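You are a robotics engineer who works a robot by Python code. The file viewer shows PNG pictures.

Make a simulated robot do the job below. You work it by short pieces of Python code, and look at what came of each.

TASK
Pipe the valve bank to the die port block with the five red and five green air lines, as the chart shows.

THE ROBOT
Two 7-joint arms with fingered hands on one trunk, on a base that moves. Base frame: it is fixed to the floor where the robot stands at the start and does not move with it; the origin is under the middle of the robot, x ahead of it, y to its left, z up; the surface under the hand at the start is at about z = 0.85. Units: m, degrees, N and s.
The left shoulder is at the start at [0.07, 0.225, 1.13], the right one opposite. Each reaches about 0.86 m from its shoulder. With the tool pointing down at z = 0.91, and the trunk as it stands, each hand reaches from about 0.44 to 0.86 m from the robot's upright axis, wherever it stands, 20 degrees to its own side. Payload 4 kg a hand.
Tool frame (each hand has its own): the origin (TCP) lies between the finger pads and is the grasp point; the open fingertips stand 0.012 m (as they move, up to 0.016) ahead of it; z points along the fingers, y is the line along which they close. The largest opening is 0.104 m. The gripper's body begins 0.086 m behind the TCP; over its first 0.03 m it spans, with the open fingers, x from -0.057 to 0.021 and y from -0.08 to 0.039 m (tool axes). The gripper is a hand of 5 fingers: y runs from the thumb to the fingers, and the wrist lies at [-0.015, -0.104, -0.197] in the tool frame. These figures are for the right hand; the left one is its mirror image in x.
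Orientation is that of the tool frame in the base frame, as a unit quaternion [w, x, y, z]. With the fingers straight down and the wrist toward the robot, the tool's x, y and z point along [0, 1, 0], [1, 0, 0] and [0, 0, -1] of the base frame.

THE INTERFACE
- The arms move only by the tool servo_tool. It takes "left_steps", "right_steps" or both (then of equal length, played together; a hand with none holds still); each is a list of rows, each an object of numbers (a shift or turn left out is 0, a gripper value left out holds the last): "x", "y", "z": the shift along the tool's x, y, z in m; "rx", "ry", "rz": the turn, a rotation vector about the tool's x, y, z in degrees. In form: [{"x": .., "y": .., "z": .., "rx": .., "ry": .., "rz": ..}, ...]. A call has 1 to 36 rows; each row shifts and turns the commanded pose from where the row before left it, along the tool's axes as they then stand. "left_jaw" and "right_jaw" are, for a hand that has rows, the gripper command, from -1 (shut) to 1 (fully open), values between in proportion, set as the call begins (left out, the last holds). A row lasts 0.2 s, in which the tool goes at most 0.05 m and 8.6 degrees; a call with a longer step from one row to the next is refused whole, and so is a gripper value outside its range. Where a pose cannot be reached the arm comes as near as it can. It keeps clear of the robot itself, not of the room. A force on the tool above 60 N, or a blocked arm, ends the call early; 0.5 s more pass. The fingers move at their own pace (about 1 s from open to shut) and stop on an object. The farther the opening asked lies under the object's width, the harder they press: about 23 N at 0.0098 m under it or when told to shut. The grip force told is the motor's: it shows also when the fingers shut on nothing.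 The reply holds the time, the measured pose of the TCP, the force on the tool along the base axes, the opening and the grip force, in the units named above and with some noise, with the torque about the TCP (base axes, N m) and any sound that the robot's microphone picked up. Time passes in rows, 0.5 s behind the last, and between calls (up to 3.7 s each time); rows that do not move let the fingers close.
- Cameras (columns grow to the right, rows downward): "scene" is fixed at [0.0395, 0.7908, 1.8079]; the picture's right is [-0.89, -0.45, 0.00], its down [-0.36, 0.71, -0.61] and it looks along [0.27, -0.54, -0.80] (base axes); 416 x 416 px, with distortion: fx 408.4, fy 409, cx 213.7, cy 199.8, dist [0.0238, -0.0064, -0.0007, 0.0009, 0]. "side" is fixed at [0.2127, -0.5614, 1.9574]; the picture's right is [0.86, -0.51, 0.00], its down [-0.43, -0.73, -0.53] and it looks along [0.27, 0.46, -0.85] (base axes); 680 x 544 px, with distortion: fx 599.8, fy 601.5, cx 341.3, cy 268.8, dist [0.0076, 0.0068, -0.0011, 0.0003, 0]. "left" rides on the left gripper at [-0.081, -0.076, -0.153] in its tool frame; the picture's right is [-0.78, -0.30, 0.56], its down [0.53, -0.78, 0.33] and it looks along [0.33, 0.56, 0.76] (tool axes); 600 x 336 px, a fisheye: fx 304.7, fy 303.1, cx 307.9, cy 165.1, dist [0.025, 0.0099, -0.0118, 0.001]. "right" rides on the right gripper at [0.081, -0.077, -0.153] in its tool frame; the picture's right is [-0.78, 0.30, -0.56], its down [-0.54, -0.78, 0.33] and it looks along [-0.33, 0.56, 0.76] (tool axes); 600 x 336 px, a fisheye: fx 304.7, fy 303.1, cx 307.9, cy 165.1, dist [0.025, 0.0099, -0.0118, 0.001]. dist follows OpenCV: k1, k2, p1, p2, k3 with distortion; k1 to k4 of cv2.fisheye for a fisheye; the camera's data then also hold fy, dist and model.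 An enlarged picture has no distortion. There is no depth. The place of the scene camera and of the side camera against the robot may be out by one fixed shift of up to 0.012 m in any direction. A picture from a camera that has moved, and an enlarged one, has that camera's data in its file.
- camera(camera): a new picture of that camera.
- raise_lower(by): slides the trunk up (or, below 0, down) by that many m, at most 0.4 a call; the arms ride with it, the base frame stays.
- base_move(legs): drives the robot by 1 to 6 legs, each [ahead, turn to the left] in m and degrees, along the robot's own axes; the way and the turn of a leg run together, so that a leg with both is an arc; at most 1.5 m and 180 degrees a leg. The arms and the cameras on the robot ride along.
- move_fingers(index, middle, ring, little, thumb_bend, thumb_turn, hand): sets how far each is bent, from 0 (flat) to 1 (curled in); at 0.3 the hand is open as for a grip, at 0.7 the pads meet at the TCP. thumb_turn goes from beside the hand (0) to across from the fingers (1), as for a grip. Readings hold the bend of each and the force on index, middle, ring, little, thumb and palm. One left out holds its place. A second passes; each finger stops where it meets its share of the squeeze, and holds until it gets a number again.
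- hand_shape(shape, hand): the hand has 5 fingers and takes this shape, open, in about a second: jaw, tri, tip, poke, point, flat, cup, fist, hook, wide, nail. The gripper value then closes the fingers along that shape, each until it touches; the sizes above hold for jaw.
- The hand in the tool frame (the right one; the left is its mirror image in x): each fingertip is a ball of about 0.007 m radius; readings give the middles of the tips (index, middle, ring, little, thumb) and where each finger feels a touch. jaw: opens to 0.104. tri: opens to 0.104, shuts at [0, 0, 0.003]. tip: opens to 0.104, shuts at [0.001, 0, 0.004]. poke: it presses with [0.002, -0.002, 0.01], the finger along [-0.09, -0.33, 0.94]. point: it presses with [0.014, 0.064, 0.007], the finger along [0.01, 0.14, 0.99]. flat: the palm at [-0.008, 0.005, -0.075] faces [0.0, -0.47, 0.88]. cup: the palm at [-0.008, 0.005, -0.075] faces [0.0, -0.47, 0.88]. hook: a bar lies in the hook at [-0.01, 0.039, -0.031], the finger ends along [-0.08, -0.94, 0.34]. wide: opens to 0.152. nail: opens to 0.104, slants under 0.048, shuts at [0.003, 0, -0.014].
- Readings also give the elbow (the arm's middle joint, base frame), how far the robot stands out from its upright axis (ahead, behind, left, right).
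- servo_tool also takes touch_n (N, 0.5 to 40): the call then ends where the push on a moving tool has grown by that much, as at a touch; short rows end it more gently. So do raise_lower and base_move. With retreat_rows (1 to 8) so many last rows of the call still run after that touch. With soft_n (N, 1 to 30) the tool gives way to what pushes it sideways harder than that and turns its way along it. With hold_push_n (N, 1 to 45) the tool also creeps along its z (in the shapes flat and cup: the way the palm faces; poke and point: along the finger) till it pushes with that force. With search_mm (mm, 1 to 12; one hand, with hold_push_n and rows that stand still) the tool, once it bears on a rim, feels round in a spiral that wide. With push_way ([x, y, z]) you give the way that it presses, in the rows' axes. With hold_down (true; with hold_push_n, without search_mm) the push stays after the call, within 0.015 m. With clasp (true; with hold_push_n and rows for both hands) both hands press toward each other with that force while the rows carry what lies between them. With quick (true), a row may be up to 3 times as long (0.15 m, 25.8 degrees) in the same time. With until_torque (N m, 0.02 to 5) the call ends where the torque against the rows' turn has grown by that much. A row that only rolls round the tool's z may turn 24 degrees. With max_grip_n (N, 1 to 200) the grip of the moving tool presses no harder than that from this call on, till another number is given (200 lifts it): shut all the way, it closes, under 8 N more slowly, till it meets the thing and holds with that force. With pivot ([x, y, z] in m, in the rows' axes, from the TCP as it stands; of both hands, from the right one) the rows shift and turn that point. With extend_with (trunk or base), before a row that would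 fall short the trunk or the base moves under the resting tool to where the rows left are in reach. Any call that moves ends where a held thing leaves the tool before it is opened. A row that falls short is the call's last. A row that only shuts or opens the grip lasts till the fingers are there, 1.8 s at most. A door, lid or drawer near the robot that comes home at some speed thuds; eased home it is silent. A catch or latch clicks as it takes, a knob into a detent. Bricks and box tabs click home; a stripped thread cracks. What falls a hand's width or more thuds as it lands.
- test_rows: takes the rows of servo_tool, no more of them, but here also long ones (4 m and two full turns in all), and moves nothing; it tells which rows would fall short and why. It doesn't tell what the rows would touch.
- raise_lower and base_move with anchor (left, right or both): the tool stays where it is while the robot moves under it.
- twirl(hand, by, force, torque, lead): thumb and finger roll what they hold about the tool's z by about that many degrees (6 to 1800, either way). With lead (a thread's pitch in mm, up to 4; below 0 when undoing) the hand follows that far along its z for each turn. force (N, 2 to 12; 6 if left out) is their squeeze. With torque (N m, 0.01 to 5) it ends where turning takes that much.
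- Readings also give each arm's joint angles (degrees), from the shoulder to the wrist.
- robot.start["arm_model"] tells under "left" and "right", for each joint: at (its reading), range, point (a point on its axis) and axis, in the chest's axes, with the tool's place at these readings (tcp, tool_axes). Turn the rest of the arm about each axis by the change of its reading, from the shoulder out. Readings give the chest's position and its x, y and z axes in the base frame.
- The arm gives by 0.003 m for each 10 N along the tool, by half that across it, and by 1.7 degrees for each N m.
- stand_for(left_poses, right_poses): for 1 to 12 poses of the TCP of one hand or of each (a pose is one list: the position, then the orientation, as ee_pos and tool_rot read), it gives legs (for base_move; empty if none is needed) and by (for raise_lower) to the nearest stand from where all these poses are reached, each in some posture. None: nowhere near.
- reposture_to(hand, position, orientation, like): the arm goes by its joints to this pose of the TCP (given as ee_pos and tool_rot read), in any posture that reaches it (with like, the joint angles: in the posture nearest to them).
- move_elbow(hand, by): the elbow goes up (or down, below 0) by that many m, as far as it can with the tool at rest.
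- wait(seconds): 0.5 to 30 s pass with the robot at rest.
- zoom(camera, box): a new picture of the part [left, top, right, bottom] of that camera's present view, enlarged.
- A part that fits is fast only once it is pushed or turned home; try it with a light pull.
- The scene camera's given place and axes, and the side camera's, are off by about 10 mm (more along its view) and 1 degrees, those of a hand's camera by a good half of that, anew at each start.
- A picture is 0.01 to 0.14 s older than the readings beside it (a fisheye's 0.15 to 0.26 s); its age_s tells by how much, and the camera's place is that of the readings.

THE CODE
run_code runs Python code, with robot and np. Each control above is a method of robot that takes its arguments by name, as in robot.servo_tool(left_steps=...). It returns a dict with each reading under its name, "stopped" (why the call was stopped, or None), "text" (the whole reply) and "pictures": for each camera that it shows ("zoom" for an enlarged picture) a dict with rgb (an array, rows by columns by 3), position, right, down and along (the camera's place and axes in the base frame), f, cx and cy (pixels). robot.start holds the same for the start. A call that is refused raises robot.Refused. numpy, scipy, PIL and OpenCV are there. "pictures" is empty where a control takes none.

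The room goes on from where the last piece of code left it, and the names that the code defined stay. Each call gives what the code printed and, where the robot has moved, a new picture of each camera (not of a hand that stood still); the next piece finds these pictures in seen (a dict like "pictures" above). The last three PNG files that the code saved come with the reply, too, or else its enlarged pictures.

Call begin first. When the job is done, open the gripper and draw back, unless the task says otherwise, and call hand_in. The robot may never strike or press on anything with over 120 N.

Request:
begin()

```text
The code runs in /workdir/runs/start0.
time_s: 0.0
left_ee_pos: [0.4783, 0.2867, 1.1119]
left_tool_rot: [0.001, 0.707, 0.707, 0.0]
left_ft_force: [0.3, 0.0, 0.4]
left_torque: [-0.02, 0.0, 0.01]
left_grip_width: 0.1033
left_finger_force: 0.0
left_shape: jaw
left_bend: [0.3, 0.3, 0.3, 0.3, 0.3, 0.97]
left_finger forces: [0.0, 0.1, 0.0, 0.0, 0.0, 0.1]
left_fingertips: [[-0.0052, 0.0579, 0.0035], [0.0109, 0.0599, 0.0044], [0.0285, 0.0594, 0.0004], [0.0433, 0.0578, -0.0183], [0.0009, -0.0589, 0.0019]]
left_joint angles: [70.7, 52.6, -26.1, 118.8, 67.7, -115.2, 43.0]
left_elbow: [0.2708, 0.483, 1.0761]
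right_ee_pos: [0.4959, -0.114, 1.1457]
right_tool_rot: [0.0, 0.707, 0.707, 0.0]
right_ft_force: [-0.3, -0.6, -0.6]
right_torque: [-0.02, 0.03, -0.02]
right_grip_width: 0.1036
right_finger_force: 0.1
right_shape: jaw
right_bend: [0.3, 0.3, 0.3, 0.3, 0.3, 0.97]
right_finger forces: [0.1, 0.1, 0.0, 0.0, 0.0, 0.1]
right_fingertips: [[0.0065, 0.0577, 0.0033], [-0.0104, 0.0594, 0.0038], [-0.0282, 0.0595, 0.0002], [-0.0426, 0.0573, -0.0187], [0.0007, -0.0592, 0.0018]]
right_joint angles: [99.7, 34.0, -60.7, 110.8, -107.3, 109.4, -112.1]
right_elbow: [0.3496, -0.3952, 1.1885]
trunk travel left (down, up): [-0.625, 0.315]
robot x, y, heading: [-0.0026, 0.001, 0.1]
stands out: [0.572, 0.27, 0.563, 0.47]
chest position: [0.0008, 0.0008, 1.1309]
chest axes: [[1.0, 0.0, -0.0002], [0.0, 1.0, -0.0001], [0.0002, 0.0001, 1.0]]
at 0 s; pictures: scene, right, left, side
```

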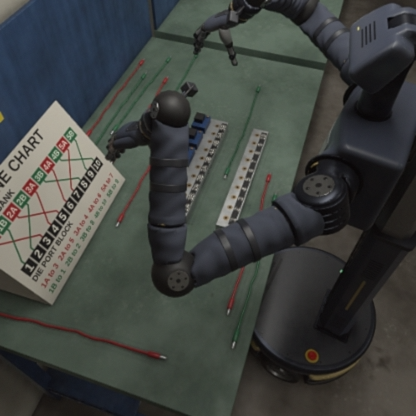

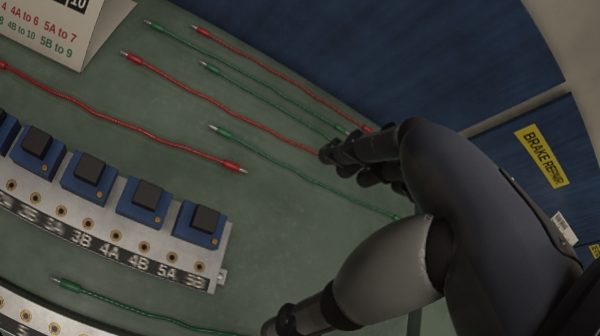

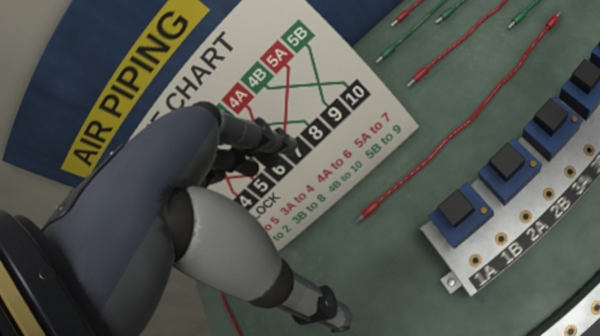

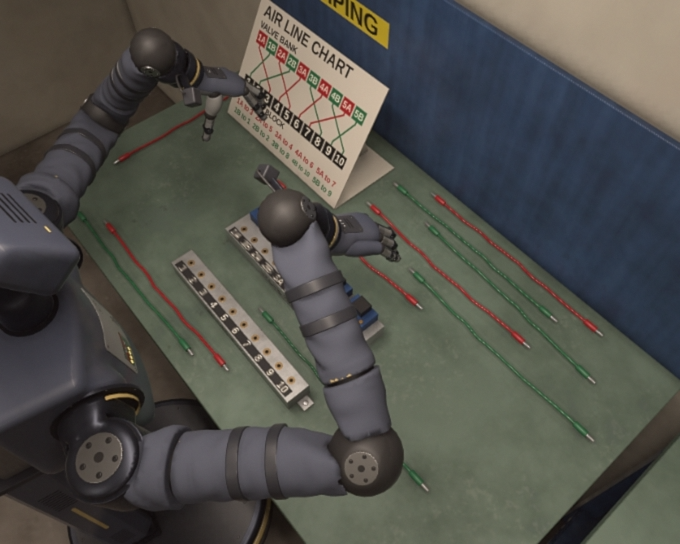

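```python
print(robot.start.keys())
print(robot.start["arm_model"])
for k,v in robot.start['pictures'].items():
    print(k,{a:(b if a!='rgb' else b.shape) for a,b in v.items()})
from PIL import Image
a=robot.zoom(camera='side',box=[220,0,400,200])
Image.fromarray(a['pictures']['zoom']['rgb']).save('a.png')
a=robot.zoom(camera='scene',box=[0,130,170,310])
Image.fromarray(a['pictures']['zoom']['rgb']).save('b.png')
a=robot.zoom(camera='side',box=[160,200,400,420])
Image.fromarray(a['pictures']['zoom']['rgb']).save('c.png')
print({k:(v if k!='rgb' else v.shape) for k,v in a['pictures']['zoom'].items()})
```

```text
dict_keys(['stopped', 'text', 'time_s', 'left_ee_pos', 'left_tool_rot', 'left_ft_force', 'left_torque', 'left_grip_width', 'left_finger_force', 'left_shape', 'left_bend', 'left_finger forces', 'left_fingertips', 'left_joint angles', 'left_elbow', 'right_ee_pos', 'right_tool_rot', 'right_ft_force', 'right_torque', 'right_grip_width', 'right_finger_force', 'right_shape', 'right_bend', 'right_finger forces', 'right_fingertips', 'right_joint angles', 'right_elbow', 'trunk travel left (down, up)', 'robot x, y, heading', 'stands out', 'chest position', 'chest axes', 'pictures', 'arm_model'])
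{'left': {'at': [70.67, 52.57, -26.12, 118.8, 67.71, -115.17, 43.0], 'range': [[-66.0, 170.0], [-23.0, 147.0], [-147.0, 147.0], [2.0, 144.0], [-164.0, 164.0], [-115.0, 115.0], [-172.0, 172.0]], 'point': [[0.0698, 0.1549, 0.0001], [0.0698, 0.2249, 0.0001], [0.1266, 0.3035, -0.0198], [0.2716, 0.4816, -0.0516], [0.3148, 0.4318, 0.0251], [0.3724, 0.3017, 0.1807], [0.4055, 0.3017, 0.1368]], 'axis': [[0.0, -1.0, -0.0001], [0.3308, -0.0001, 0.9437], [-0.5735, -0.7941, 0.201], [0.5272, -0.5456, -0.6514], [-0.2732, 0.6171, -0.738], [-0.5445, -0.7316, -0.4102], [-0.6016, -0.0002, 0.7988]], 'slides': [False, False, False, False, False, False, False], 'tcp': [0.4768, 0.2867, -0.0166], 'tool_axes': [[-0.0004, 1.0, -0.0001], [1.0, 0.0004, -0.0003], [-0.0003, -0.0001, -1.0]]}, 'right': {'at': [99.75, 34.04, -60.66, 110.75, -107.25, 109.44, -112.09], 'range': [[-66.0, 170.0], [-23.0, 147.0], [-147.0, 147.0], [2.0, 144.0], [-164.0, 164.0], [-115.0, 115.0], [-172.0, 172.0]], 'point': [[0.0698, -0.1551, 0.0001], [0.0698, -0.2251, 0.0001], [0.1506, -0.2805, 0.014], [0.3472, -0.3954, 0.0577], [0.3735, -0.314, 0.1119], [0.391, -0.1298, 0.2129], [0.4241, -0.1298, 0.169]], 'axis': [[0.0, -1.0, -0.0001], [0.1695, 0.0001, -0.9855], [0.8166, -0.5598, 0.1404], [-0.4181, -0.4061, 0.8126], [0.0827, 0.8738, 0.4792], [-0.7399, 0.3759, -0.5578], [0.602, 0.0, -0.7985]], 'slides': [False, False, False, False, False, False, False], 'tcp': [0.4955, -0.1148, 0.0157], 'tool_axes': [[-0.0002, 1.0, -0.0001], [1.0, 0.0002, 0.0002], [0.0002, -0.0001, -1.0]]}}
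scene {'position': array([0.0395, 0.7908, 1.8079]), 'right': array([-0.8945, -0.447 ,  0.    ]), 'down': array([-0.3554,  0.7112, -0.6066]), 'along': array([ 0.2711, -0.5426, -0.795 ]), 'f': 408.4, 'cx': 213.7, 'cy': 199.8, 'fy': 409.0, 'dist': array([ 0.0238, -0.0064, -0.0007,  0.0009,  0.    ]), 'model': 'radial', 'age_s': 0.081, 'rgb': (416, 416, 3)}
right {'position': array([ 0.4196, -0.0333,  1.2976]), 'right': array([ 0.2973, -0.7751,  0.5575]), 'down': array([-0.7763, -0.5362, -0.3315]), 'along': array([ 0.5559, -0.3343, -0.761 ]), 'f': 304.7, 'cx': 307.9, 'cy': 165.1, 'fy': 303.1, 'dist': array([ 0.025 ,  0.0099, -0.0118,  0.001 ]), 'model': 'fisheye', 'age_s': 0.202, 'rgb': (336, 600, 3)}
left {'position': array([0.4014, 0.207 , 1.2669]), 'right': array([-0.2962, -0.7769, -0.5557]), 'down': array([-0.7773,  0.5341, -0.3324]), 'along': array([ 0.555 ,  0.3335, -0.762 ]), 'f': 304.7, 'cx': 307.9, 'cy': 165.1, 'fy': 303.1, 'dist': array([ 0.025 ,  0.0099, -0.0118,  0.001 ]), 'model': 'fisheye', 'age_s': 0.22, 'rgb': (336, 600, 3)}
side {'position': array([ 0.2127, -0.5614,  1.9574]), 'right': array([ 0.8603, -0.5098,  0.    ]), 'down': array([-0.4314, -0.7279, -0.5329]), 'along': array([ 0.2717,  0.4584, -0.8462]), 'f': 599.8, 'cx': 341.3, 'cy': 268.8, 'fy': 601.5, 'dist': array([ 0.0076,  0.0068, -0.0011,  0.0003,  0.    ]), 'model': 'radial', 'age_s': 0.056, 'rgb': (544, 680, 3)}
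{'position': array([ 0.2127, -0.5614,  1.9574]), 'right': array([ 0.8603, -0.5098,  0.    ]), 'down': array([-0.4314, -0.7279, -0.5329]), 'along': array([ 0.2717,  0.4584, -0.8462]), 'f': 1490.6, 'cx': 492.1, 'cy': 170.2, 'age_s': 0.056, 'rgb': (545, 680, 3)}
at 0 s; pictures: a.png, b.png, c.png
```

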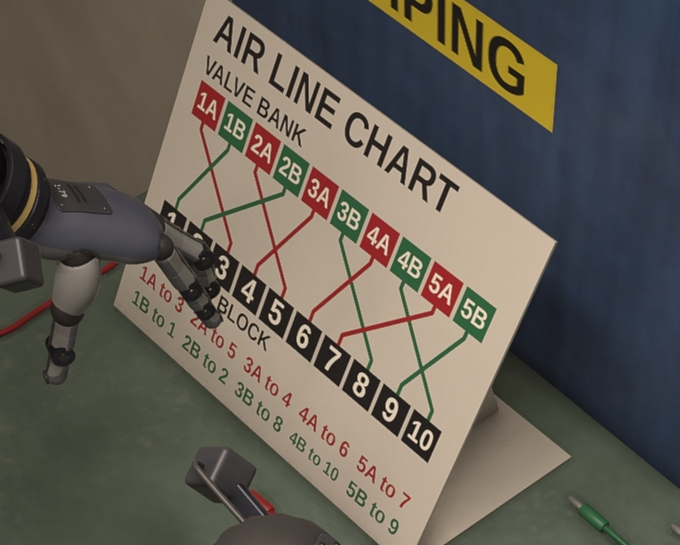

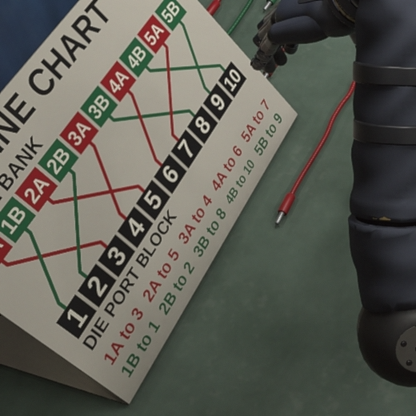

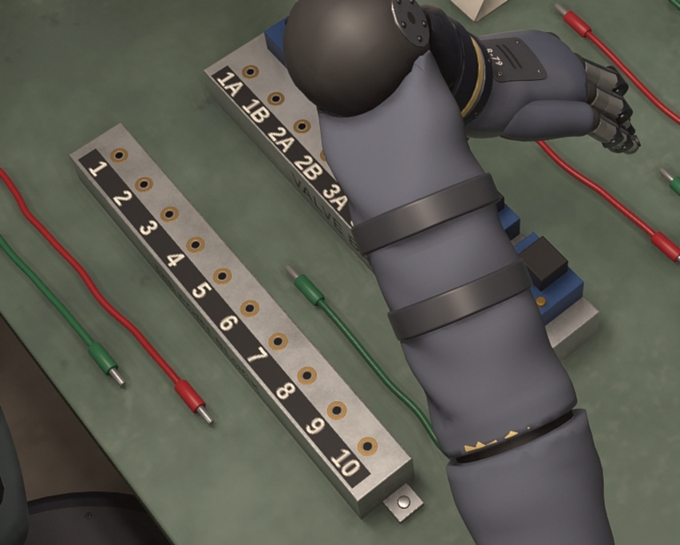

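```python
import time, cv2, pickle
lib = r'''
import numpy as np, cv2, time
from PIL import Image, ImageDraw
from scipy.spatial.transform import Rotation as Rot
np.set_printoptions(precision=4, suppress=True, linewidth=160)
def q2R(q): return Rot.from_quat([q[1],q[2],q[3],q[0]]).as_matrix()
def R2q(R):
    q=Rot.from_matrix(R).as_quat(); return [float(q[3]),float(q[0]),float(q[1]),float(q[2])]
def unit(v):
    v=np.array(v,float); return v/np.linalg.norm(v)
def camR(p):
    M=np.array([p['right'],p['down'],p['along']],float).T
    U,S,Vt=np.linalg.svd(M); return U@Vt
def camK(p): return np.array([[p['f'],0,p['cx']],[0,p.get('fy',p['f']),p['cy']],[0,0,1.]])
def ray(p,uv):
    uv=np.array(uv,float).reshape(-1,1,2); K=camK(p)
    m=p.get('model')
    if m=='fisheye': n=cv2.fisheye.undistortPoints(uv,K,np.array(p['dist'],float))
    elif m=='radial': n=cv2.undistortPoints(uv,K,np.array(p['dist'],float))
    else: n=cv2.undistortPoints(uv,K,None)
    n=n.reshape(-1,2); d=np.c_[n,np.ones(len(n))]@camR(p).T
    d/=np.linalg.norm(d,axis=1)[:,None]
    return d if len(d)>1 else d[0]
def proj(p,X):
    X=np.array(X,float).reshape(-1,3); c=(X-np.array(p['position']))@camR(p); K=camK(p); m=p.get('model')
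    if m=='fisheye':
        r=np.hypot(c[:,0],c[:,1]); th=np.arctan2(r,c[:,2]); k=p['dist']
        td=th*(1+k[0]*th**2+k[1]*th**4+k[2]*th**6+k[3]*th**8); s=td/np.maximum(r,1e-12)
        uv=np.c_[K[0,0]*c[:,0]*s+K[0,2],K[1,1]*c[:,1]*s+K[1,2]]
    else:
        uv=cv2.projectPoints(c,np.zeros(3),np.zeros(3),K,np.array(p['dist'],float) if m=='radial' else None)[0].reshape(-1,2)
    return uv if len(uv)>1 else uv[0]
def onz(p,uv,z):
    d=ray(p,uv); o=np.array(p['position'])
    return o+d*((z-o[2])/d[...,2])[...,None]
def tri(obs):
    A=np.zeros((3,3));b=np.zeros(3)
    for p,uv in obs:
        d=ray(p,uv);M=np.eye(3)-np.outer(d,d);A+=M;b+=M@np.array(p['position'])
    X=np.linalg.solve(A,b)
    return X,[float(np.round(np.linalg.norm(np.cross(ray(p,uv),X-p['position']))*1000,2)) for p,uv in obs]
def save(p,name,scale=1):
    im=Image.fromarray(p['rgb'] if isinstance(p,dict) else p)
    if scale!=1: im=im.resize((int(im.width*scale),int(im.height*scale)),Image.LANCZOS)
    im.save(name)
'''
open('lib.py','w').write(lib); exec(lib)
S=robot.start['pictures']
for n,uv in dict(p1=(202,0),).items(): pass
z=a['pictures']['zoom']
for n,uv in dict(p1=(119,155),p10=(367,446),A1=(250,71),B1=(275,98)).items():
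    print(n,onz(z,uv,0.88))
for uv in [(115,163),(108,222),(227,370),(82,213),(192,355),(261,308),(428,491),(422,308),(368,203),(529,347),(395,184),(557,321),(433,195),(602,334),(427,223),(595,383),(409,268),(594,441),(680,395),(270,500),(70,230)]:
    print(uv,onz(S['side'],uv,0.85))
print(tri([(S['side'],(115,163)),(S['scene'],(166,358))]))
print(tri([(S['side'],(227,370)),(S['scene'],(269,174))]))
print(tri([(S['side'],(108,222)),(S['scene'],(227,315))]))
```

```text
p1 [0.2906 0.1991 0.88  ]
p10 [ 0.3492 -0.1434  0.88  ]
A1 [0.4262 0.2223 0.88  ]
B1 [0.4324 0.1845 0.88  ]
(115, 163) [0.247  0.5835 0.85  ]
(108, 222) [0.1727 0.4195 0.85  ]
(227, 370) [ 0.2543 -0.049   0.85  ]
(82, 213) [0.1296 0.4749 0.85  ]
(192, 355) [0.2076 0.0159 0.85  ]
(261, 308) [0.3741 0.041  0.85  ]
(428, 491) [ 0.4639 -0.4383  0.85  ]
(422, 308) [ 0.6644 -0.131   0.85  ]
(368, 203) [0.7146 0.1629 0.85  ]
(529, 347) [ 0.7988 -0.3142  0.85  ]
(395, 184) [0.8007 0.1787 0.85  ]
(557, 321) [ 0.8867 -0.2982  0.85  ]
(433, 195) [0.8594 0.1048 0.85  ]
(602, 334) [ 0.9454 -0.3674  0.85  ]
(427, 223) [0.8001 0.0448 0.85  ]
(595, 383) [ 0.8592 -0.4386  0.85  ]
(409, 268) [ 0.6965 -0.0351  0.85  ]
(594, 441) [ 0.7782 -0.5216  0.85  ]
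(680, 395) [ 0.9819 -0.5393  0.85  ]
(270, 500) [ 0.2165 -0.3093  0.85  ]
(70, 230) [0.0912 0.4415 0.85  ]
(array([0.2543, 0.5883, 0.8479]), [7.46, 7.46])
(array([ 0.2579, -0.0417,  0.8356]), [3.17, 3.17])
(array([0.1772, 0.4315, 0.8378]), [5.08, 5.08])
at 0 s; pictures: none, as the robot has not moved
```

```python
r=robot.base_move(legs=[[-0.22,0]])
print(r['text'])
P=[]
for i in range(6):
    r=robot.wait(seconds=0.5); P.append(list(r['right_ee_pos'])+list(r['right_tool_rot'])+list(r['robot x, y, heading']))
print(np.array(P))
```

```text
time_s: 2.3
left_ee_pos: [0.259, 0.286, 1.1127]
left_tool_rot: [0.0, 0.707, 0.707, -0.001]
left_ft_force: [0.3, -0.6, -0.3]
left_torque: [0.02, 0.01, 0.01]
left_grip_width: 0.1033
left_finger_force: 0.1
left_shape: jaw
left_bend: [0.3, 0.3, 0.3, 0.3, 0.3, 0.97]
left_finger forces: [0.0, 0.1, 0.0, 0.0, 0.0, 0.1]
left_fingertips: [[-0.0052, 0.0579, 0.0035], [0.0109, 0.0599, 0.0044], [0.0285, 0.0594, 0.0004], [0.0433, 0.0578, -0.0183], [0.0009, -0.0589, 0.0019]]
left_joint angles: [70.7, 52.6, -26.1, 118.8, 67.7, -115.2, 43.0]
left_elbow: [0.052, 0.4817, 1.0774]
right_ee_pos: [0.2762, -0.114, 1.1456]
right_tool_rot: [-0.001, 0.708, 0.707, 0.0]
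right_ft_force: [0.4, -0.2, -0.3]
right_torque: [0.02, -0.01, 0.01]
right_grip_width: 0.1036
right_finger_force: 0.0
right_shape: jaw
right_bend: [0.3, 0.3, 0.3, 0.3, 0.3, 0.97]
right_finger forces: [0.0, 0.0, 0.0, 0.1, 0.0, 0.1]
right_fingertips: [[0.0065, 0.0577, 0.0033], [-0.0104, 0.0594, 0.0038], [-0.0282, 0.0595, 0.0002], [-0.0426, 0.0573, -0.0187], [0.0007, -0.0592, 0.0018]]
right_joint angles: [99.7, 34.0, -60.7, 110.7, -107.3, 109.4, -112.1]
right_elbow: [0.1239, -0.3942, 1.1876]
trunk travel left (down, up): [-0.625, 0.315]
robot x, y, heading: [-0.2181, 0.0008, 0.0]
stands out: [0.573, 0.27, 0.563, 0.47]
chest position: [-0.2185, -0.0001, 1.1293]
chest axes: [[1.0, -0.0027, -0.0008], [0.0027, 1.0, -0.0001], [0.0008, 0.0001, 1.0]]
[[ 0.2758 -0.114   1.1458  0.      0.708   0.707   0.     -0.2181  0.0008  0.    ]
 [ 0.2757 -0.114   1.1459  0.      0.708   0.707   0.     -0.2181  0.0008  0.    ]
 [ 0.2762 -0.1157  1.1456  0.      0.708   0.707   0.     -0.2181  0.0008  0.    ]
 [ 0.2762 -0.1158  1.1456  0.      0.708   0.707   0.     -0.2181  0.0008  0.    ]
 [ 0.2762 -0.1158  1.1456  0.      0.708   0.707   0.     -0.2181  0.0008  0.    ]
 [ 0.2762 -0.1158  1.1456  0.      0.708   0.707   0.     -0.2181  0.0008  0.    ]]
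at 5 s; pictures: scene, right, left, side
```

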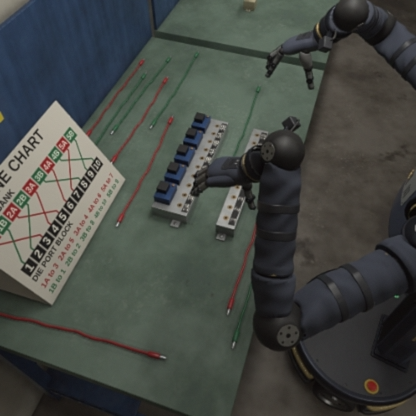

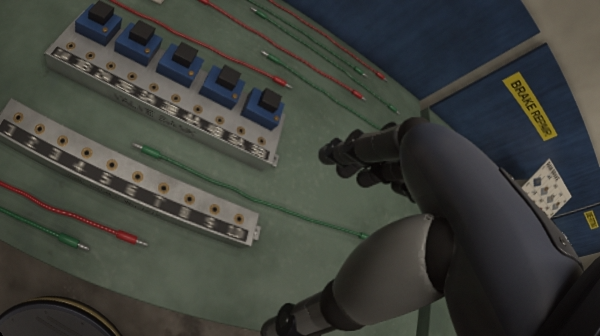

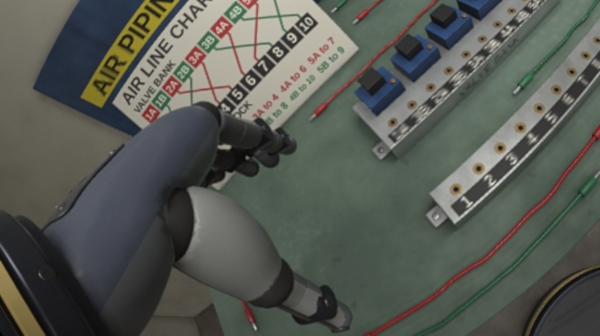

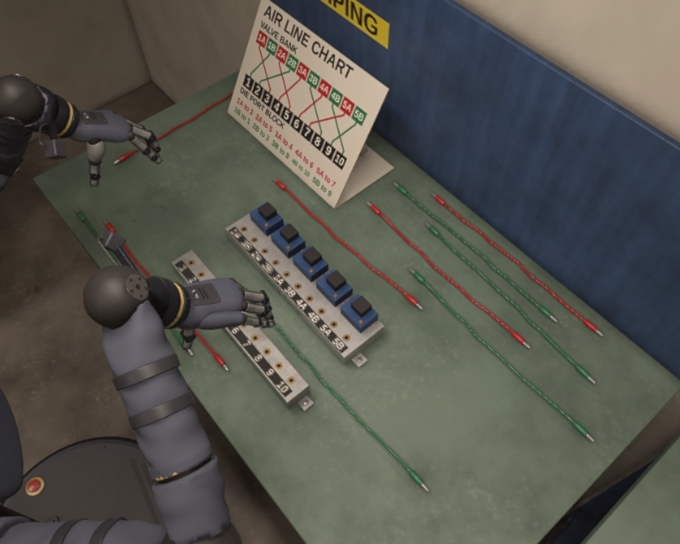

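```python
def zoom(cam,box,name=None):
    p=robot.zoom(camera=cam,box=[float(b) for b in box])['pictures']['zoom']
    if name: save(p,name)
    return p
z1=zoom('side',[215,190,395,375],'a.png')
z2=zoom('right',[100,120,200,176],'b.png')
z3=zoom('right',[30,0,300,170],'c.png')
for z in (z1,z2,z3): print({k:(v if k!='rgb' else v.shape) for k,v in z.items()})
```

```text
{'position': array([ 0.2127, -0.5614,  1.9574]), 'right': array([ 0.8603, -0.5098,  0.    ]), 'down': array([-0.4314, -0.7279, -0.5329]), 'along': array([ 0.2717,  0.4584, -0.8462]), 'f': 1773.1, 'cx': 447.2, 'cy': 232.0, 'age_s': 0.054, 'rgb': (545, 680, 3)}
{'position': array([ 0.1992, -0.0354,  1.2974]), 'right': array([ 0.295 , -0.7769,  0.5562]), 'down': array([-0.7781, -0.5332, -0.332 ]), 'along': array([ 0.5545, -0.335 , -0.7618]), 'f': 1373.2, 'cx': 1105.9, 'cy': 391.5, 'age_s': 0.199, 'rgb': (600, 600, 3)}
{'position': array([ 0.1992, -0.0354,  1.2974]), 'right': array([ 0.295 , -0.7769,  0.5562]), 'down': array([-0.7781, -0.5332, -0.332 ]), 'along': array([ 0.5545, -0.335 , -0.7618]), 'f': 421.1, 'cx': 610.8, 'cy': 477.6, 'age_s': 0.199, 'rgb': (600, 600, 3)}
at 5 s; pictures: a.png, b.png, c.png
```

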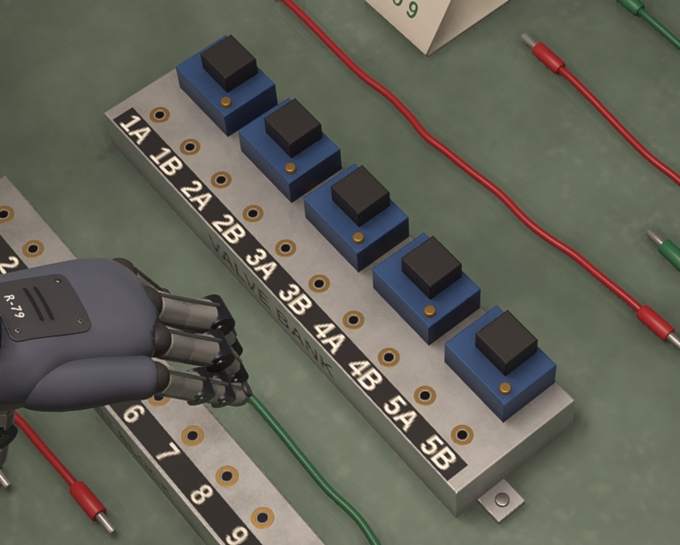

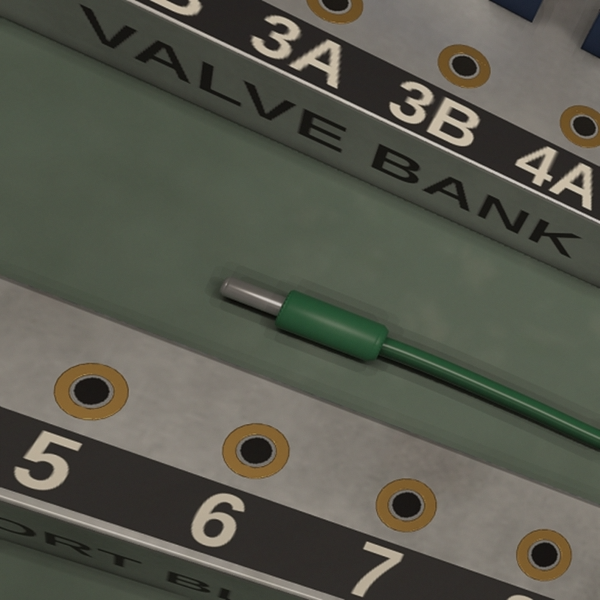

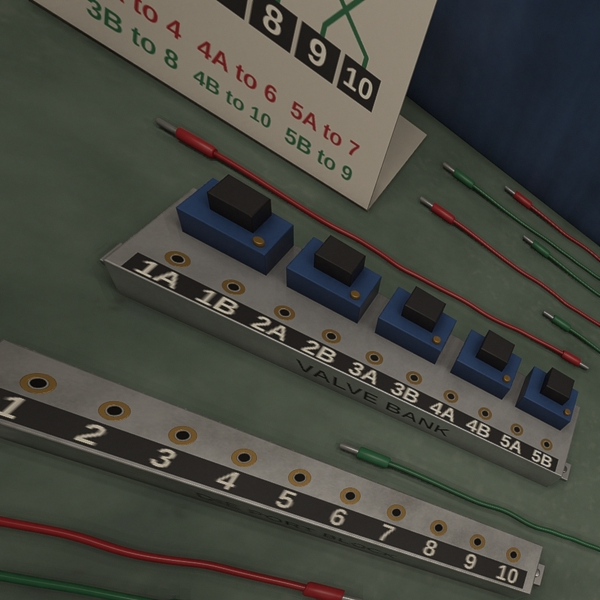

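```python
def show(r,h='right'):
    print(r['stopped'],'pos',r[h+'_ee_pos'],'q',r[h+'_tool_rot'],'F',r[h+'_ft_force'],'w',r[h+'_grip_width'],'gf',r[h+'_finger_force'])
    print('  bend',r[h+'_bend'],'ff',r[h+'_finger forces']); print('  tips',np.array(r[h+'_fingertips']).tolist())
ims=[]
for sh in ['tip','tri','nail']:
    r=robot.hand_shape(shape=sh,hand='right'); print(sh); show(r)
    for j in (-0.4,-0.78):
        r=robot.servo_tool(right_steps=[{}]*4,right_jaw=j); show(r)
    a=zoom('scene',[255,10,345,100]); b=robot.camera(camera='right')['pictures']['right']
    c=zoom('side',[160,260,290,370])
    im=Image.new('RGB',(416+600+520,416)); im.paste(Image.fromarray(a['rgb']),(0,0)); im.paste(Image.fromarray(b['rgb']),(416,0)); im.paste(Image.fromarray(c['rgb']).resize((520,416)),(1016,0))
    im.save(sh+'.png')
```

```text
tip
None pos [0.2761, -0.1158, 1.1456] q [-0.001, 0.708, 0.706, 0.0] F [-0.5, 0.5, 0.3] w 0.0981 gf 0.1
  bend [0.31, 0.92, 0.93, 0.91, 0.3, 0.97] ff [0.0, 0.0, 0.0, 0.0, 0.1, 0.0]
  tips [[0.0002, 0.0579, 0.0019], [-0.0093, -0.0028, -0.0455], [-0.0252, -0.0064, -0.0521], [-0.0366, -0.0083, -0.0537], [0.0007, -0.0592, 0.0018]]
None pos [0.2762, -0.1157, 1.1456] q [-0.001, 0.708, 0.706, 0.0] F [0.5, -0.2, 0.2] w 0.03 gf 0.1
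  bend [0.58, 0.93, 0.95, 0.96, 0.58, 1.0] ff [0.1, 0.0, 0.0, 0.0, 0.0, 0.1]
  tips [[-0.0001, 0.0227, 0.0038], [-0.0091, -0.0038, -0.0459], [-0.0257, -0.0068, -0.0557], [-0.0367, -0.0077, -0.0624], [-0.0003, -0.0242, 0.0032]]
None pos [0.2762, -0.1158, 1.1456] q [-0.001, 0.708, 0.706, 0.0] F [0.1, 0.0, -0.2] w 0.0092 gf 0.0
  bend [0.65, 0.93, 0.95, 0.96, 0.66, 1.0] ff [0.0, 0.0, 0.0, 0.0, 0.0, 0.0]
  tips [[0.0003, 0.0119, 0.0035], [-0.0091, -0.0038, -0.0459], [-0.0257, -0.0068, -0.0557], [-0.0364, -0.0076, -0.0622], [-0.0006, -0.014, 0.0034]]
tri
None pos [0.2762, -0.1158, 1.1456] q [-0.001, 0.708, 0.706, 0.0] F [-0.9, 0.5, 0.8] w 0.093 gf 0.0
  bend [0.32, 0.36, 0.95, 0.96, 0.33, 0.98] ff [0.0, 0.1, 0.0, 0.0, 0.0, 0.1]
  tips [[0.0088, 0.0575, 0.0032], [-0.009, 0.052, 0.0039], [-0.0257, -0.0068, -0.0557], [-0.0364, -0.0076, -0.0622], [0.0, -0.0576, 0.0015]]
None pos [0.2762, -0.1158, 1.1456] q [-0.001, 0.708, 0.706, 0.0] F [-0.2, -0.1, -0.3] w 0.029 gf 0.1
  bend [0.58, 0.58, 0.95, 0.96, 0.59, 1.0] ff [0.1, 0.0, 0.1, 0.1, 0.1, 0.0]
  tips [[0.0084, 0.0216, 0.0044], [-0.0089, 0.0218, 0.0032], [-0.0257, -0.0068, -0.0557], [-0.0374, -0.0077, -0.0619], [-0.0003, -0.0239, 0.0021]]
None pos [0.2762, -0.1158, 1.1456] q [-0.001, 0.708, 0.706, 0.0] F [-0.2, 0.5, 0.3] w 0.0112 gf 0.0
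  bend [0.66, 0.66, 0.95, 0.96, 0.65, 1.0] ff [0.1, 0.0, 0.0, 0.0, 0.0, 0.0]
  tips [[0.0092, 0.0129, 0.0037], [-0.0101, 0.0116, 0.0047], [-0.0257, -0.0068, -0.0557], [-0.0374, -0.0077, -0.0619], [-0.0001, -0.0147, 0.0029]]
nail
None pos [0.2762, -0.1158, 1.1456] q [-0.001, 0.708, 0.706, 0.0] F [-0.4, 0.2, 0.4] w 0.0935 gf 0.1
  bend [0.31, 0.91, 0.95, 0.96, 0.34, 0.99] ff [0.1, 0.0, 0.0, 0.0, 0.1, 0.0]
  tips [[0.0023, 0.0571, 0.0032], [-0.0082, -0.0039, -0.0447], [-0.0257, -0.0068, -0.0557], [-0.0374, -0.0077, -0.0619], [0.0, -0.0585, 0.002]]
None pos [0.2762, -0.1158, 1.1456] q [-0.001, 0.708, 0.706, 0.0] F [0.0, -0.5, 0.4] w 0.0312 gf 0.1
  bend [0.7, 0.93, 0.95, 0.96, 0.5, 1.0] ff [0.0, 0.0, 0.0, 0.1, 0.0, 0.0]
  tips [[0.0019, 0.0233, -0.0139], [-0.0087, -0.0041, -0.0469], [-0.0257, -0.0068, -0.0557], [-0.0358, -0.008, -0.0613], [0.002, -0.0242, -0.0154]]
None pos [0.2762, -0.1158, 1.1456] q [-0.001, 0.708, 0.706, 0.0] F [0.4, -0.3, -0.3] w 0.0117 gf 0.0
  bend [0.73, 0.93, 0.95, 0.96, 0.5, 1.0] ff [0.0, 0.0, 0.1, 0.1, 0.1, 0.0]
  tips [[0.0025, 0.0131, -0.0123], [-0.0087, -0.0041, -0.0469], [-0.0257, -0.0068, -0.0557], [-0.0371, -0.0082, -0.061], [0.0023, -0.0142, -0.0152]]
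at 20 s; pictures: scene, right, side, tip.png, tri.png, nail.png
```

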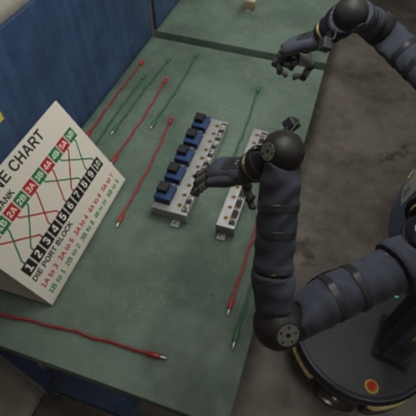

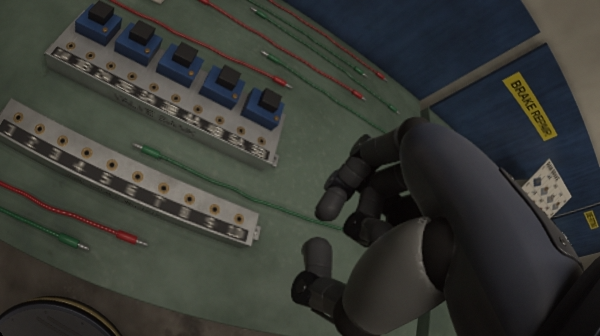

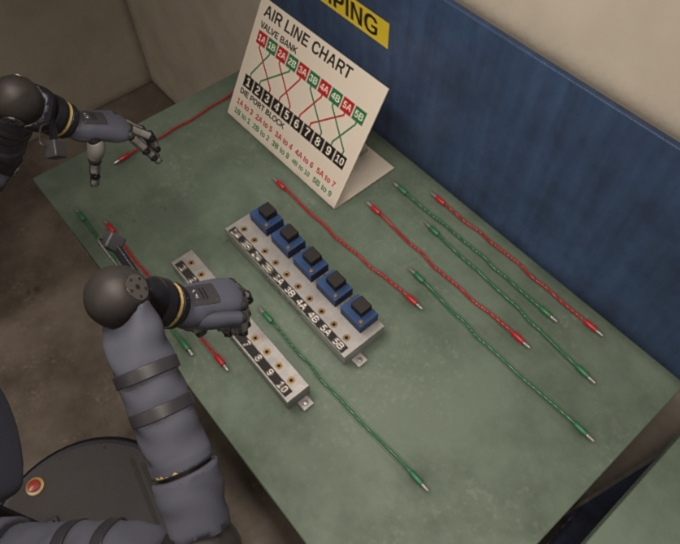

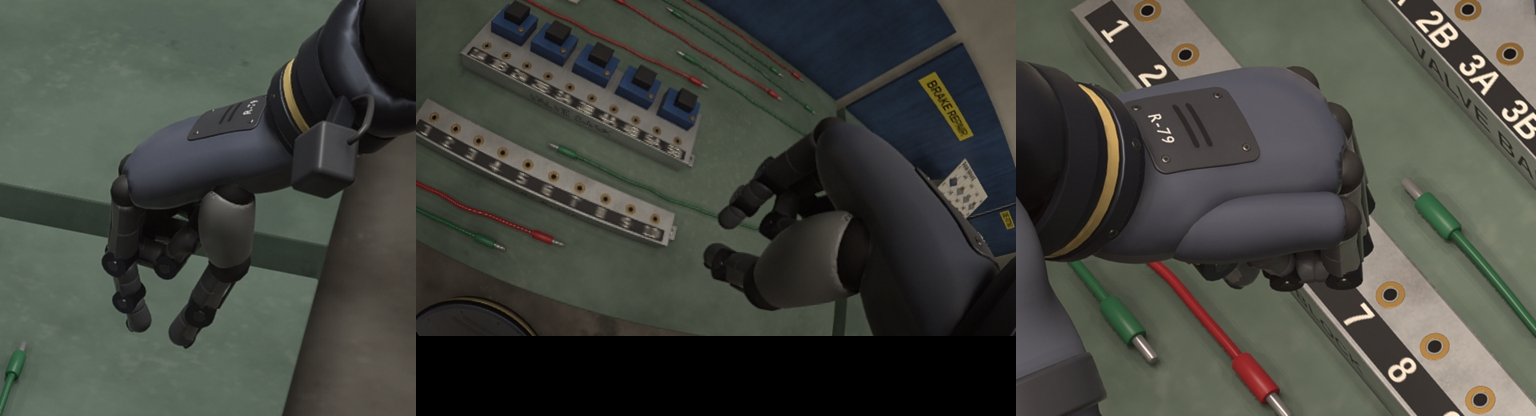

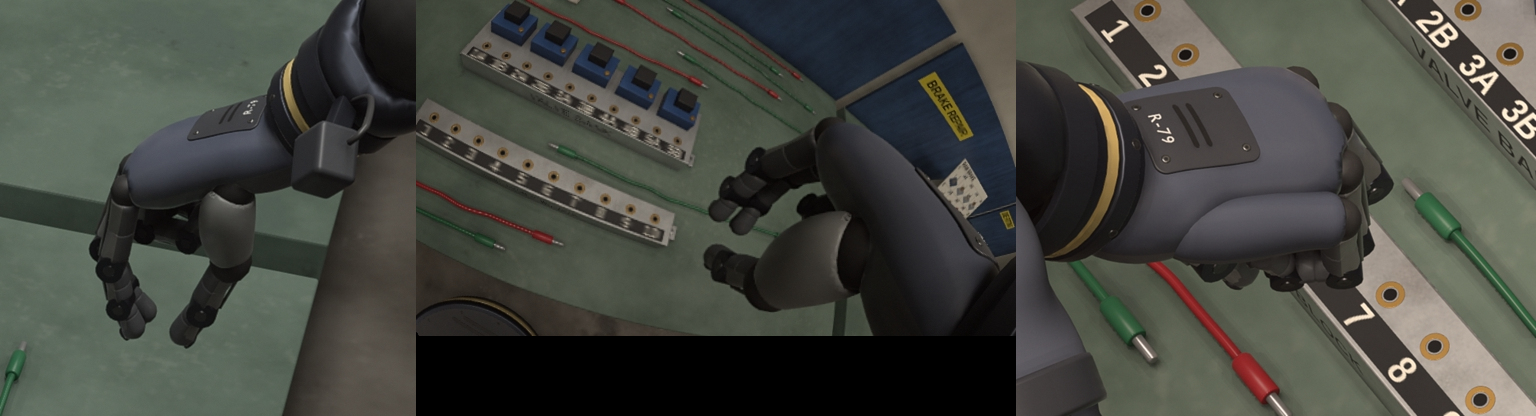

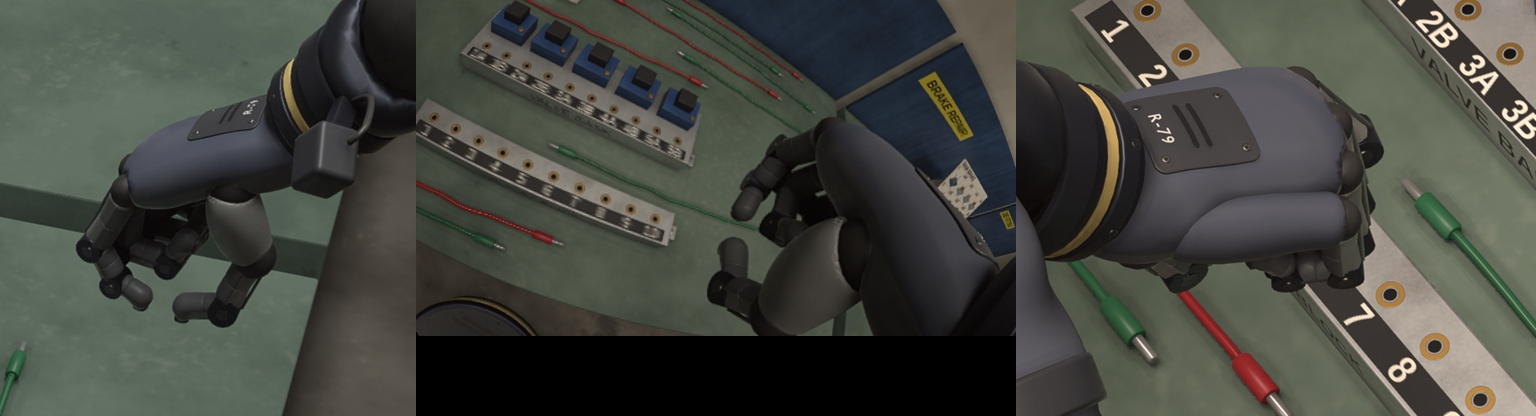

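```python
lib2 = r'''
from scipy.optimize import least_squares
from scipy.spatial.transform import Slerp
ST={'r':None}
def upd(r):
    ST['r']=r; return r
def rd(): return upd(robot.wait(seconds=0.5))
def pose(h,r=None):
    r=r or ST['r']; return np.array(r[h+'_ee_pos'],float), q2R(r[h+'_tool_rot'])
def rotv(axis,deg): return Rot.from_rotvec(unit(axis)*np.radians(deg)).as_matrix()
def ang(R1,R2): return np.degrees(Rot.from_matrix(R1.T@R2).magnitude())
def mkrows(p0,R0,wps,v=0.03,w=7.0):
    rows=[]; p,R=np.array(p0,float),R0
    for p1,R1 in wps:
        p1=np.array(p1,float); rv=Rot.from_matrix(R.T@R1).as_rotvec()
        n=int(max(1,np.ceil(np.linalg.norm(p1-p)/v),np.ceil(np.degrees(np.linalg.norm(rv))/w)))
        Rk=R
        for k in range(n):
            s=Rk.T@((p1-p)/n); d=np.degrees(rv/n)
            rows.append(dict(x=float(s[0]),y=float(s[1]),z=float(s[2]),rx=float(d[0]),ry=float(d[1]),rz=float(d[2])))
            Rk=Rk@Rot.from_rotvec(rv/n).as_matrix()
        p,R=p1,R1
    return rows
def play(h,rows,**kw):
    r=None
    for i in range(0,len(rows),36):
        r=upd(robot.servo_tool(**{h+'_steps':rows[i:i+36]},**kw))
        if r['stopped']: print('STOP:',r['stopped']); break
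    return r
def path(h,wps,v=0.03,w=7.0,jaw=None,**kw):
    p0,R0=pose(h)
    if jaw is not None: kw[h+'_jaw']=jaw
    r=play(h,mkrows(p0,R0,wps,v,w),**kw)
    p,R=pose(h); e=np.linalg.norm(p-wps[-1][0])*1000; a=ang(R,wps[-1][1])
    if e>3 or a>1.5: print('  %s off target by %.1f mm %.1f deg'%(h,e,a))
    return r
def goto(h,p,R=None,**kw):
    return path(h,[(np.array(p,float),pose(h)[1] if R is None else R)],**kw)
def rel(h,d,**kw):
    p,R=pose(h); return path(h,[(p+np.array(d,float),R)],**kw)
def trows(h,wps):
    p0,R0=pose(h); rows=mkrows(p0,R0,wps,v=5,w=170)
    return robot.test_rows(**{h+'_steps':rows})
def zoom(cam,box,name=None):
    p=robot.zoom(camera=cam,box=[float(b) for b in box])['pictures']['zoom']
    if name: save(p,name)
    return p
def cam(c): return robot.camera(camera=c)['pictures'][c]
def show(r,h='right'):
    print(r['stopped'],'pos',r[h+'_ee_pos'],'q',r[h+'_tool_rot'],'F',r[h+'_ft_force'],'w',r[h+'_grip_width'],'gf',r[h+'_finger_force'],'J',r[h+'_joint angles'],'elb',r[h+'_elbow'])
def showf(r,h='right'):
    print('  ff',r[h+'_finger forces'],'idx',r[h+'_fingertips'][0],'thumb',r[h+'_fingertips'][4])
AM=robot.start['arm_model']
def fk(h,q,full=False):
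    m=AM[h]; R=np.eye(3); t=np.zeros(3); pts=[]
    for i in range(7):
        p=np.array(m['point'][i]); pts.append(R@p+t)
        Ri=Rot.from_rotvec(unit(m['axis'][i])*np.radians(q[i]-m['at'][i])).as_matrix()
        t=R@(p-Ri@p)+t; R=R@Ri
    P=R@np.array(m['tcp'])+t; Rt=R@np.array(m['tool_axes']).T
    return (P,Rt,pts) if full else (P,Rt)
def chest(r=None):
    r=r or ST['r']; return np.array(r['chest position']),np.array(r['chest axes']).T
def ik(h,p,R,q0,ch=None,reg=0.002):
    c,C=ch or chest(); pl=C.T@(np.array(p)-c); Rl=C.T@R
    rg=np.array(AM[h]['range']); q0=np.clip(q0,rg[:,0]+1,rg[:,1]-1)
    def f(q):
        P,Rt=fk(h,q); return np.r_[(P-pl)*100,Rot.from_matrix(Rl.T@Rt).as_rotvec()*20,(q-q0)*reg]
    s=least_squares(f,q0,bounds=(rg[:,0],rg[:,1]),max_nfev=60)
    return s.x,float(np.linalg.norm(s.fun[:6]))
'''
open('lib2.py','w').write(lib2); exec(lib2)
r=upd(robot.hand_shape(shape='tip',hand='right'))
r=upd(robot.hand_shape(shape='tip',hand='left'))
for h in ('left','right'):
    c,C=chest(); P,Rt=fk(h,r[h+'_joint angles']); print(c+C@P,pose(h)[0],ang(C@Rt,pose(h)[1]))
R0=np.array([[0,1,0],[1,0,0],[0,0,-1.]]).T
def Rz(a): return rotv([0,0,1],a)
def Ry(a): return rotv([0,1,0],a)
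rng=np.random.default_rng(0)
def sols(h,p,R,ch,n=12):
    rg=np.array(AM[h]['range']); out=[]
    for k in range(n):
        q,e=ik(h,p,R,rg[:,0]+rng.random(7)*(rg[:,1]-rg[:,0]),ch)
        if e<0.05:
            pts=fk(h,q,True)[2]; out.append((np.round(q).astype(int).tolist(),np.round(ch[0]+ch[1]@pts[3],2).tolist()))
    return out
ch=(np.array([-0.2,0.0,1.25]),np.eye(3))
for nm,p,R in [('ins',[0.46,0.0,0.9],Rz(10)@R0@Ry(45)),('pick',[0.46,-0.42,0.86],Rz(10)@R0@Ry(-45)),('pickL',[0.37,0.03,0.86],Rz(190)@R0@Ry(-45))]:
    print(nm,R[:,2]); 
    for s in sols('right',p,R,ch): print('  ',s)
```

```text
[0.2584 0.2855 1.1139] [0.2576 0.2854 1.1114] 0.1426121643769995
[ 0.2764 -0.1161  1.1455] [ 0.2761 -0.1158  1.1456] 0.10649231126293536
ins [-0.1228  0.6964 -0.7071]
   ([93, 12, -147, 65, 74, 18, 99], [0.2, -0.28, 1.25])
   ([39, -23, 29, 65, -163, 73, 166], [0.08, -0.1, 1.02])
   ([38, 7, -24, 65, -124, 54, -165], [0.09, -0.26, 1.0])
   ([51, 21, -59, 65, -101, 35, -154], [0.12, -0.33, 1.06])
   ([63, 25, -84, 65, -83, 23, -153], [0.15, -0.35, 1.11])
   ([35, -3, -6, 65, 43, -62, 6], [0.08, -0.2, 0.99])
   ([46, 18, -47, 65, 71, -42, 23], [0.11, -0.31, 1.04])
pick [ 0.1228 -0.6964 -0.7071]
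   ([93, -11, 147, 76, 24, -22, 150], [0.2, -0.17, 1.25])
   ([26, 11, 2, 76, -21, -54, -23], [0.03, -0.29, 0.97])
   ([93, 33, -147, 76, 28, -48, 73], [0.15, -0.39, 1.25])
   ([26, 10, 2, 76, -21, -53, -24], [0.03, -0.28, 0.97])
   ([80, -23, 119, 76, -5, -18, -156], [0.17, -0.11, 1.19])
   ([26, 8, 4, 76, -22, -53, -25], [0.03, -0.28, 0.97])
   ([93, -11, 147, 76, 24, -22, 150], [0.2, -0.17, 1.25])
pickL [-0.1228  0.6964 -0.7071]
at 22 s; pictures: scene, right, left, side
```

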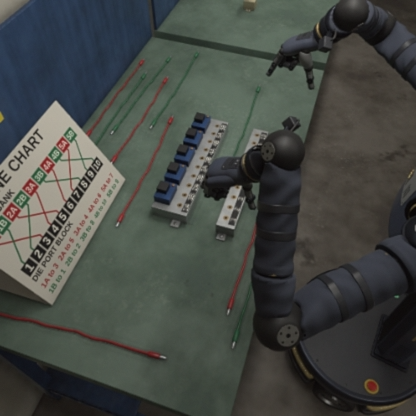

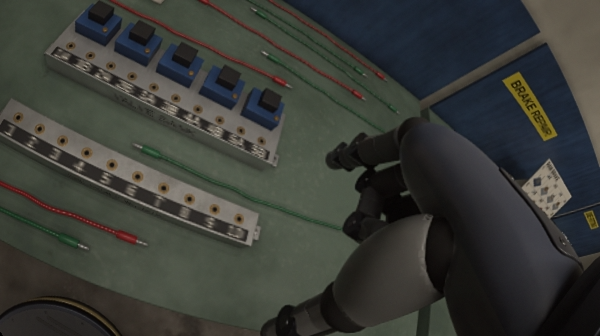

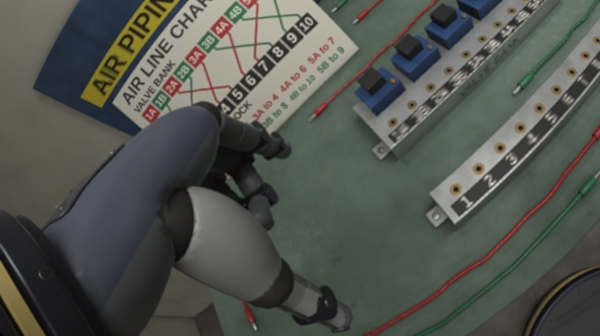

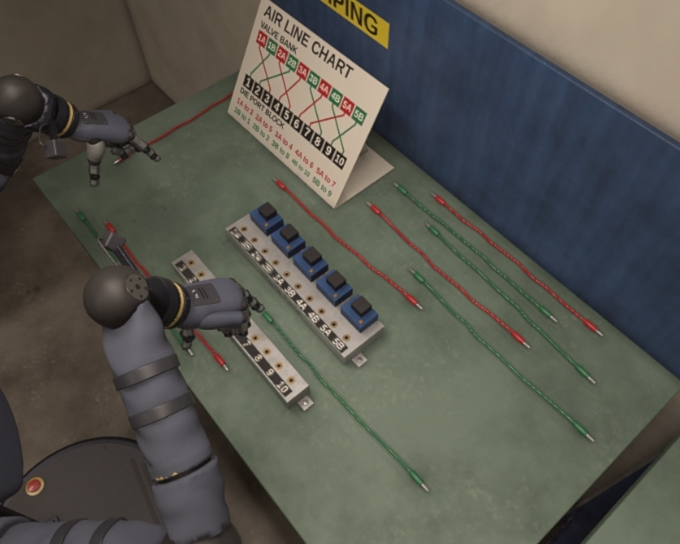

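```python
r=upd(robot.raise_lower(by=0.12)); show(r); show(r,'left'); print(r['chest position'])
p=np.array([0.36,-0.15,1.15]); R=Rz(10)@R0
q,e=ik('right',p,R,np.array([50,25,-40,100,50,-70,30.])); print(q,e)
r=upd(robot.reposture_to(hand='right',position=p.tolist(),orientation=R2q(R),like=q.tolist())); show(r); print(r['text'][:200])
```

```text
None pos [0.276, -0.1169, 1.2644] q [-0.001, 0.708, 0.706, 0.0] F [-0.3, 0.5, 0.0] w 0.1037 gf 0.0 J [99.6, 34.1, -60.7, 110.9, -107.3, 109.4, -112.0] elb [0.1245, -0.3955, 1.3082]
None pos [0.2578, 0.285, 1.2318] q [0.001, 0.707, 0.707, 0.0] F [-0.8, 0.3, 0.3] w 0.0982 gf 0.0 J [70.5, 52.5, -26.1, 118.9, 67.6, -115.2, 43.0] elb [0.052, 0.4807, 1.1981]
[-0.2192, -0.0005, 1.2505]
[  68.004    31.2122  -41.5731  104.6119   49.1777 -101.7588   37.9672] 0.0005044073107316805
None pos [0.3607, -0.1499, 1.1488] q [0.001, 0.643, 0.766, -0.001] F [-0.5, -0.6, 0.8] w 0.1037 gf 0.1 J [71.3, 34.0, -46.5, 104.5, 52.5, -98.7, 40.4] elb [0.1199, -0.3991, 1.1723]
time_s: 30.7
left_ee_pos: [0.2573, 0.285, 1.2322]
left_tool_rot: [0.001, 0.707, 0.707, 0.0]
left_ft_force: [0.1, 0.4, 1.0]
left_torque: [-0.01, -0.01, 0.0]
left_grip_width: 0.0982
left_finger_force: 0
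at 31 s; pictures: scene, right, left, side
```

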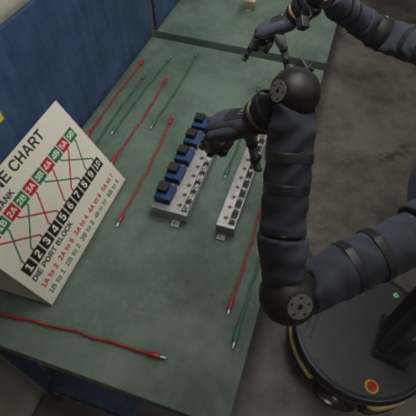

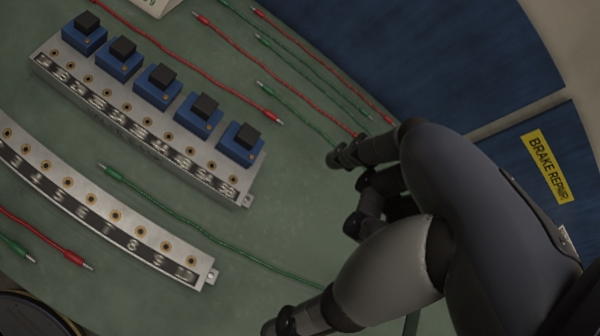

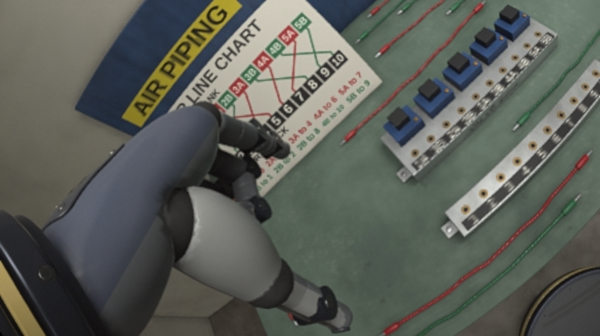

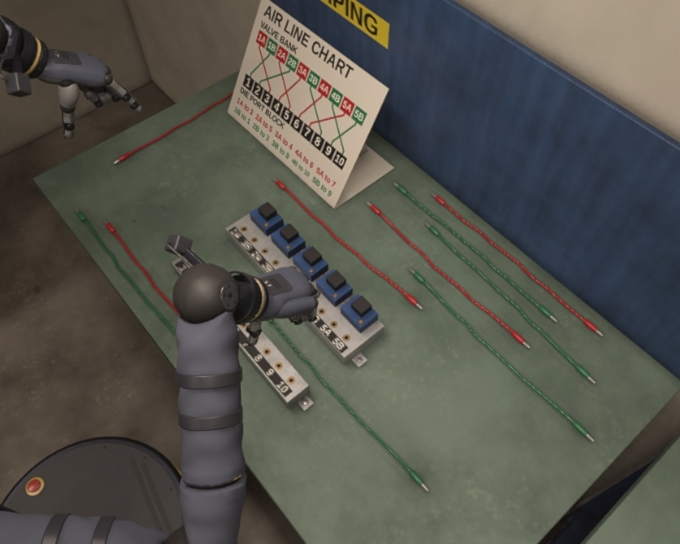

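```python
lib3 = r'''
def rings(p,amin=40):
    im=cv2.GaussianBlur(p['rgb'],(0,0),0.8).astype(np.float32); R,G,B=im[...,0],im[...,1],im[...,2]
    m=((R-B)/(R+8)>0.42)&(G/(R+1)>0.55)&(G/(R+1)<0.88)&(R>55)
    cs,hi=cv2.findContours(m.astype(np.uint8),cv2.RETR_CCOMP,cv2.CHAIN_APPROX_NONE); out=[]
    H,W=m.shape
    for i,c in enumerate(cs):
        if hi[0][i][3]!=-1 or len(c)<16 or hi[0][i][2]==-1: continue
        A=cv2.contourArea(c)
        if A<amin: continue
        c2=c.reshape(-1,2)
        if c2.min()<2 or c2[:,0].max()>W-3 or c2[:,1].max()>H-3: continue
        (x,y),(a,b),t=cv2.fitEllipse(c)
        if abs(A/(np.pi*a*b/4)-1)>0.06: continue
        out.append((x,y,a,b))
    return np.array(out).reshape(-1,4)
def boxfor(p,X,m=8):
    uv=proj(p,X).reshape(-1,2); H,W=p['rgb'].shape[:2]
    return [max(0,uv[:,0].min()-m),max(0,uv[:,1].min()-m),min(W,uv[:,0].max()+m),min(H,uv[:,1].max()+m)]
'''
open('lib3.py','w').write(lib3); exec(lib3)
z=zoom('right',[0,30,280,310],'a.png'); e=rings(z); print(len(e))
X=onz(z,e[:,:2],0.88); X=X[np.argsort(X[:,1])]; print(X)
```

```text
13
[[ 0.3472 -0.1477  0.88  ]
 [ 0.3408 -0.1085  0.88  ]
 [ 0.3344 -0.0692  0.88  ]
 [ 0.3282 -0.03    0.88  ]
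 [ 0.3218  0.0092  0.88  ]
 [ 0.3154  0.0485  0.88  ]
 [ 0.3092  0.0877  0.88  ]
 [ 0.3029  0.127   0.88  ]
 [ 0.4423  0.1497  0.88  ]
 [ 0.2965  0.1662  0.88  ]
 [ 0.436   0.189   0.88  ]
 [ 0.2901  0.2056  0.88  ]
 [ 0.4297  0.2284  0.88  ]]
at 31 s; pictures: a.png
```

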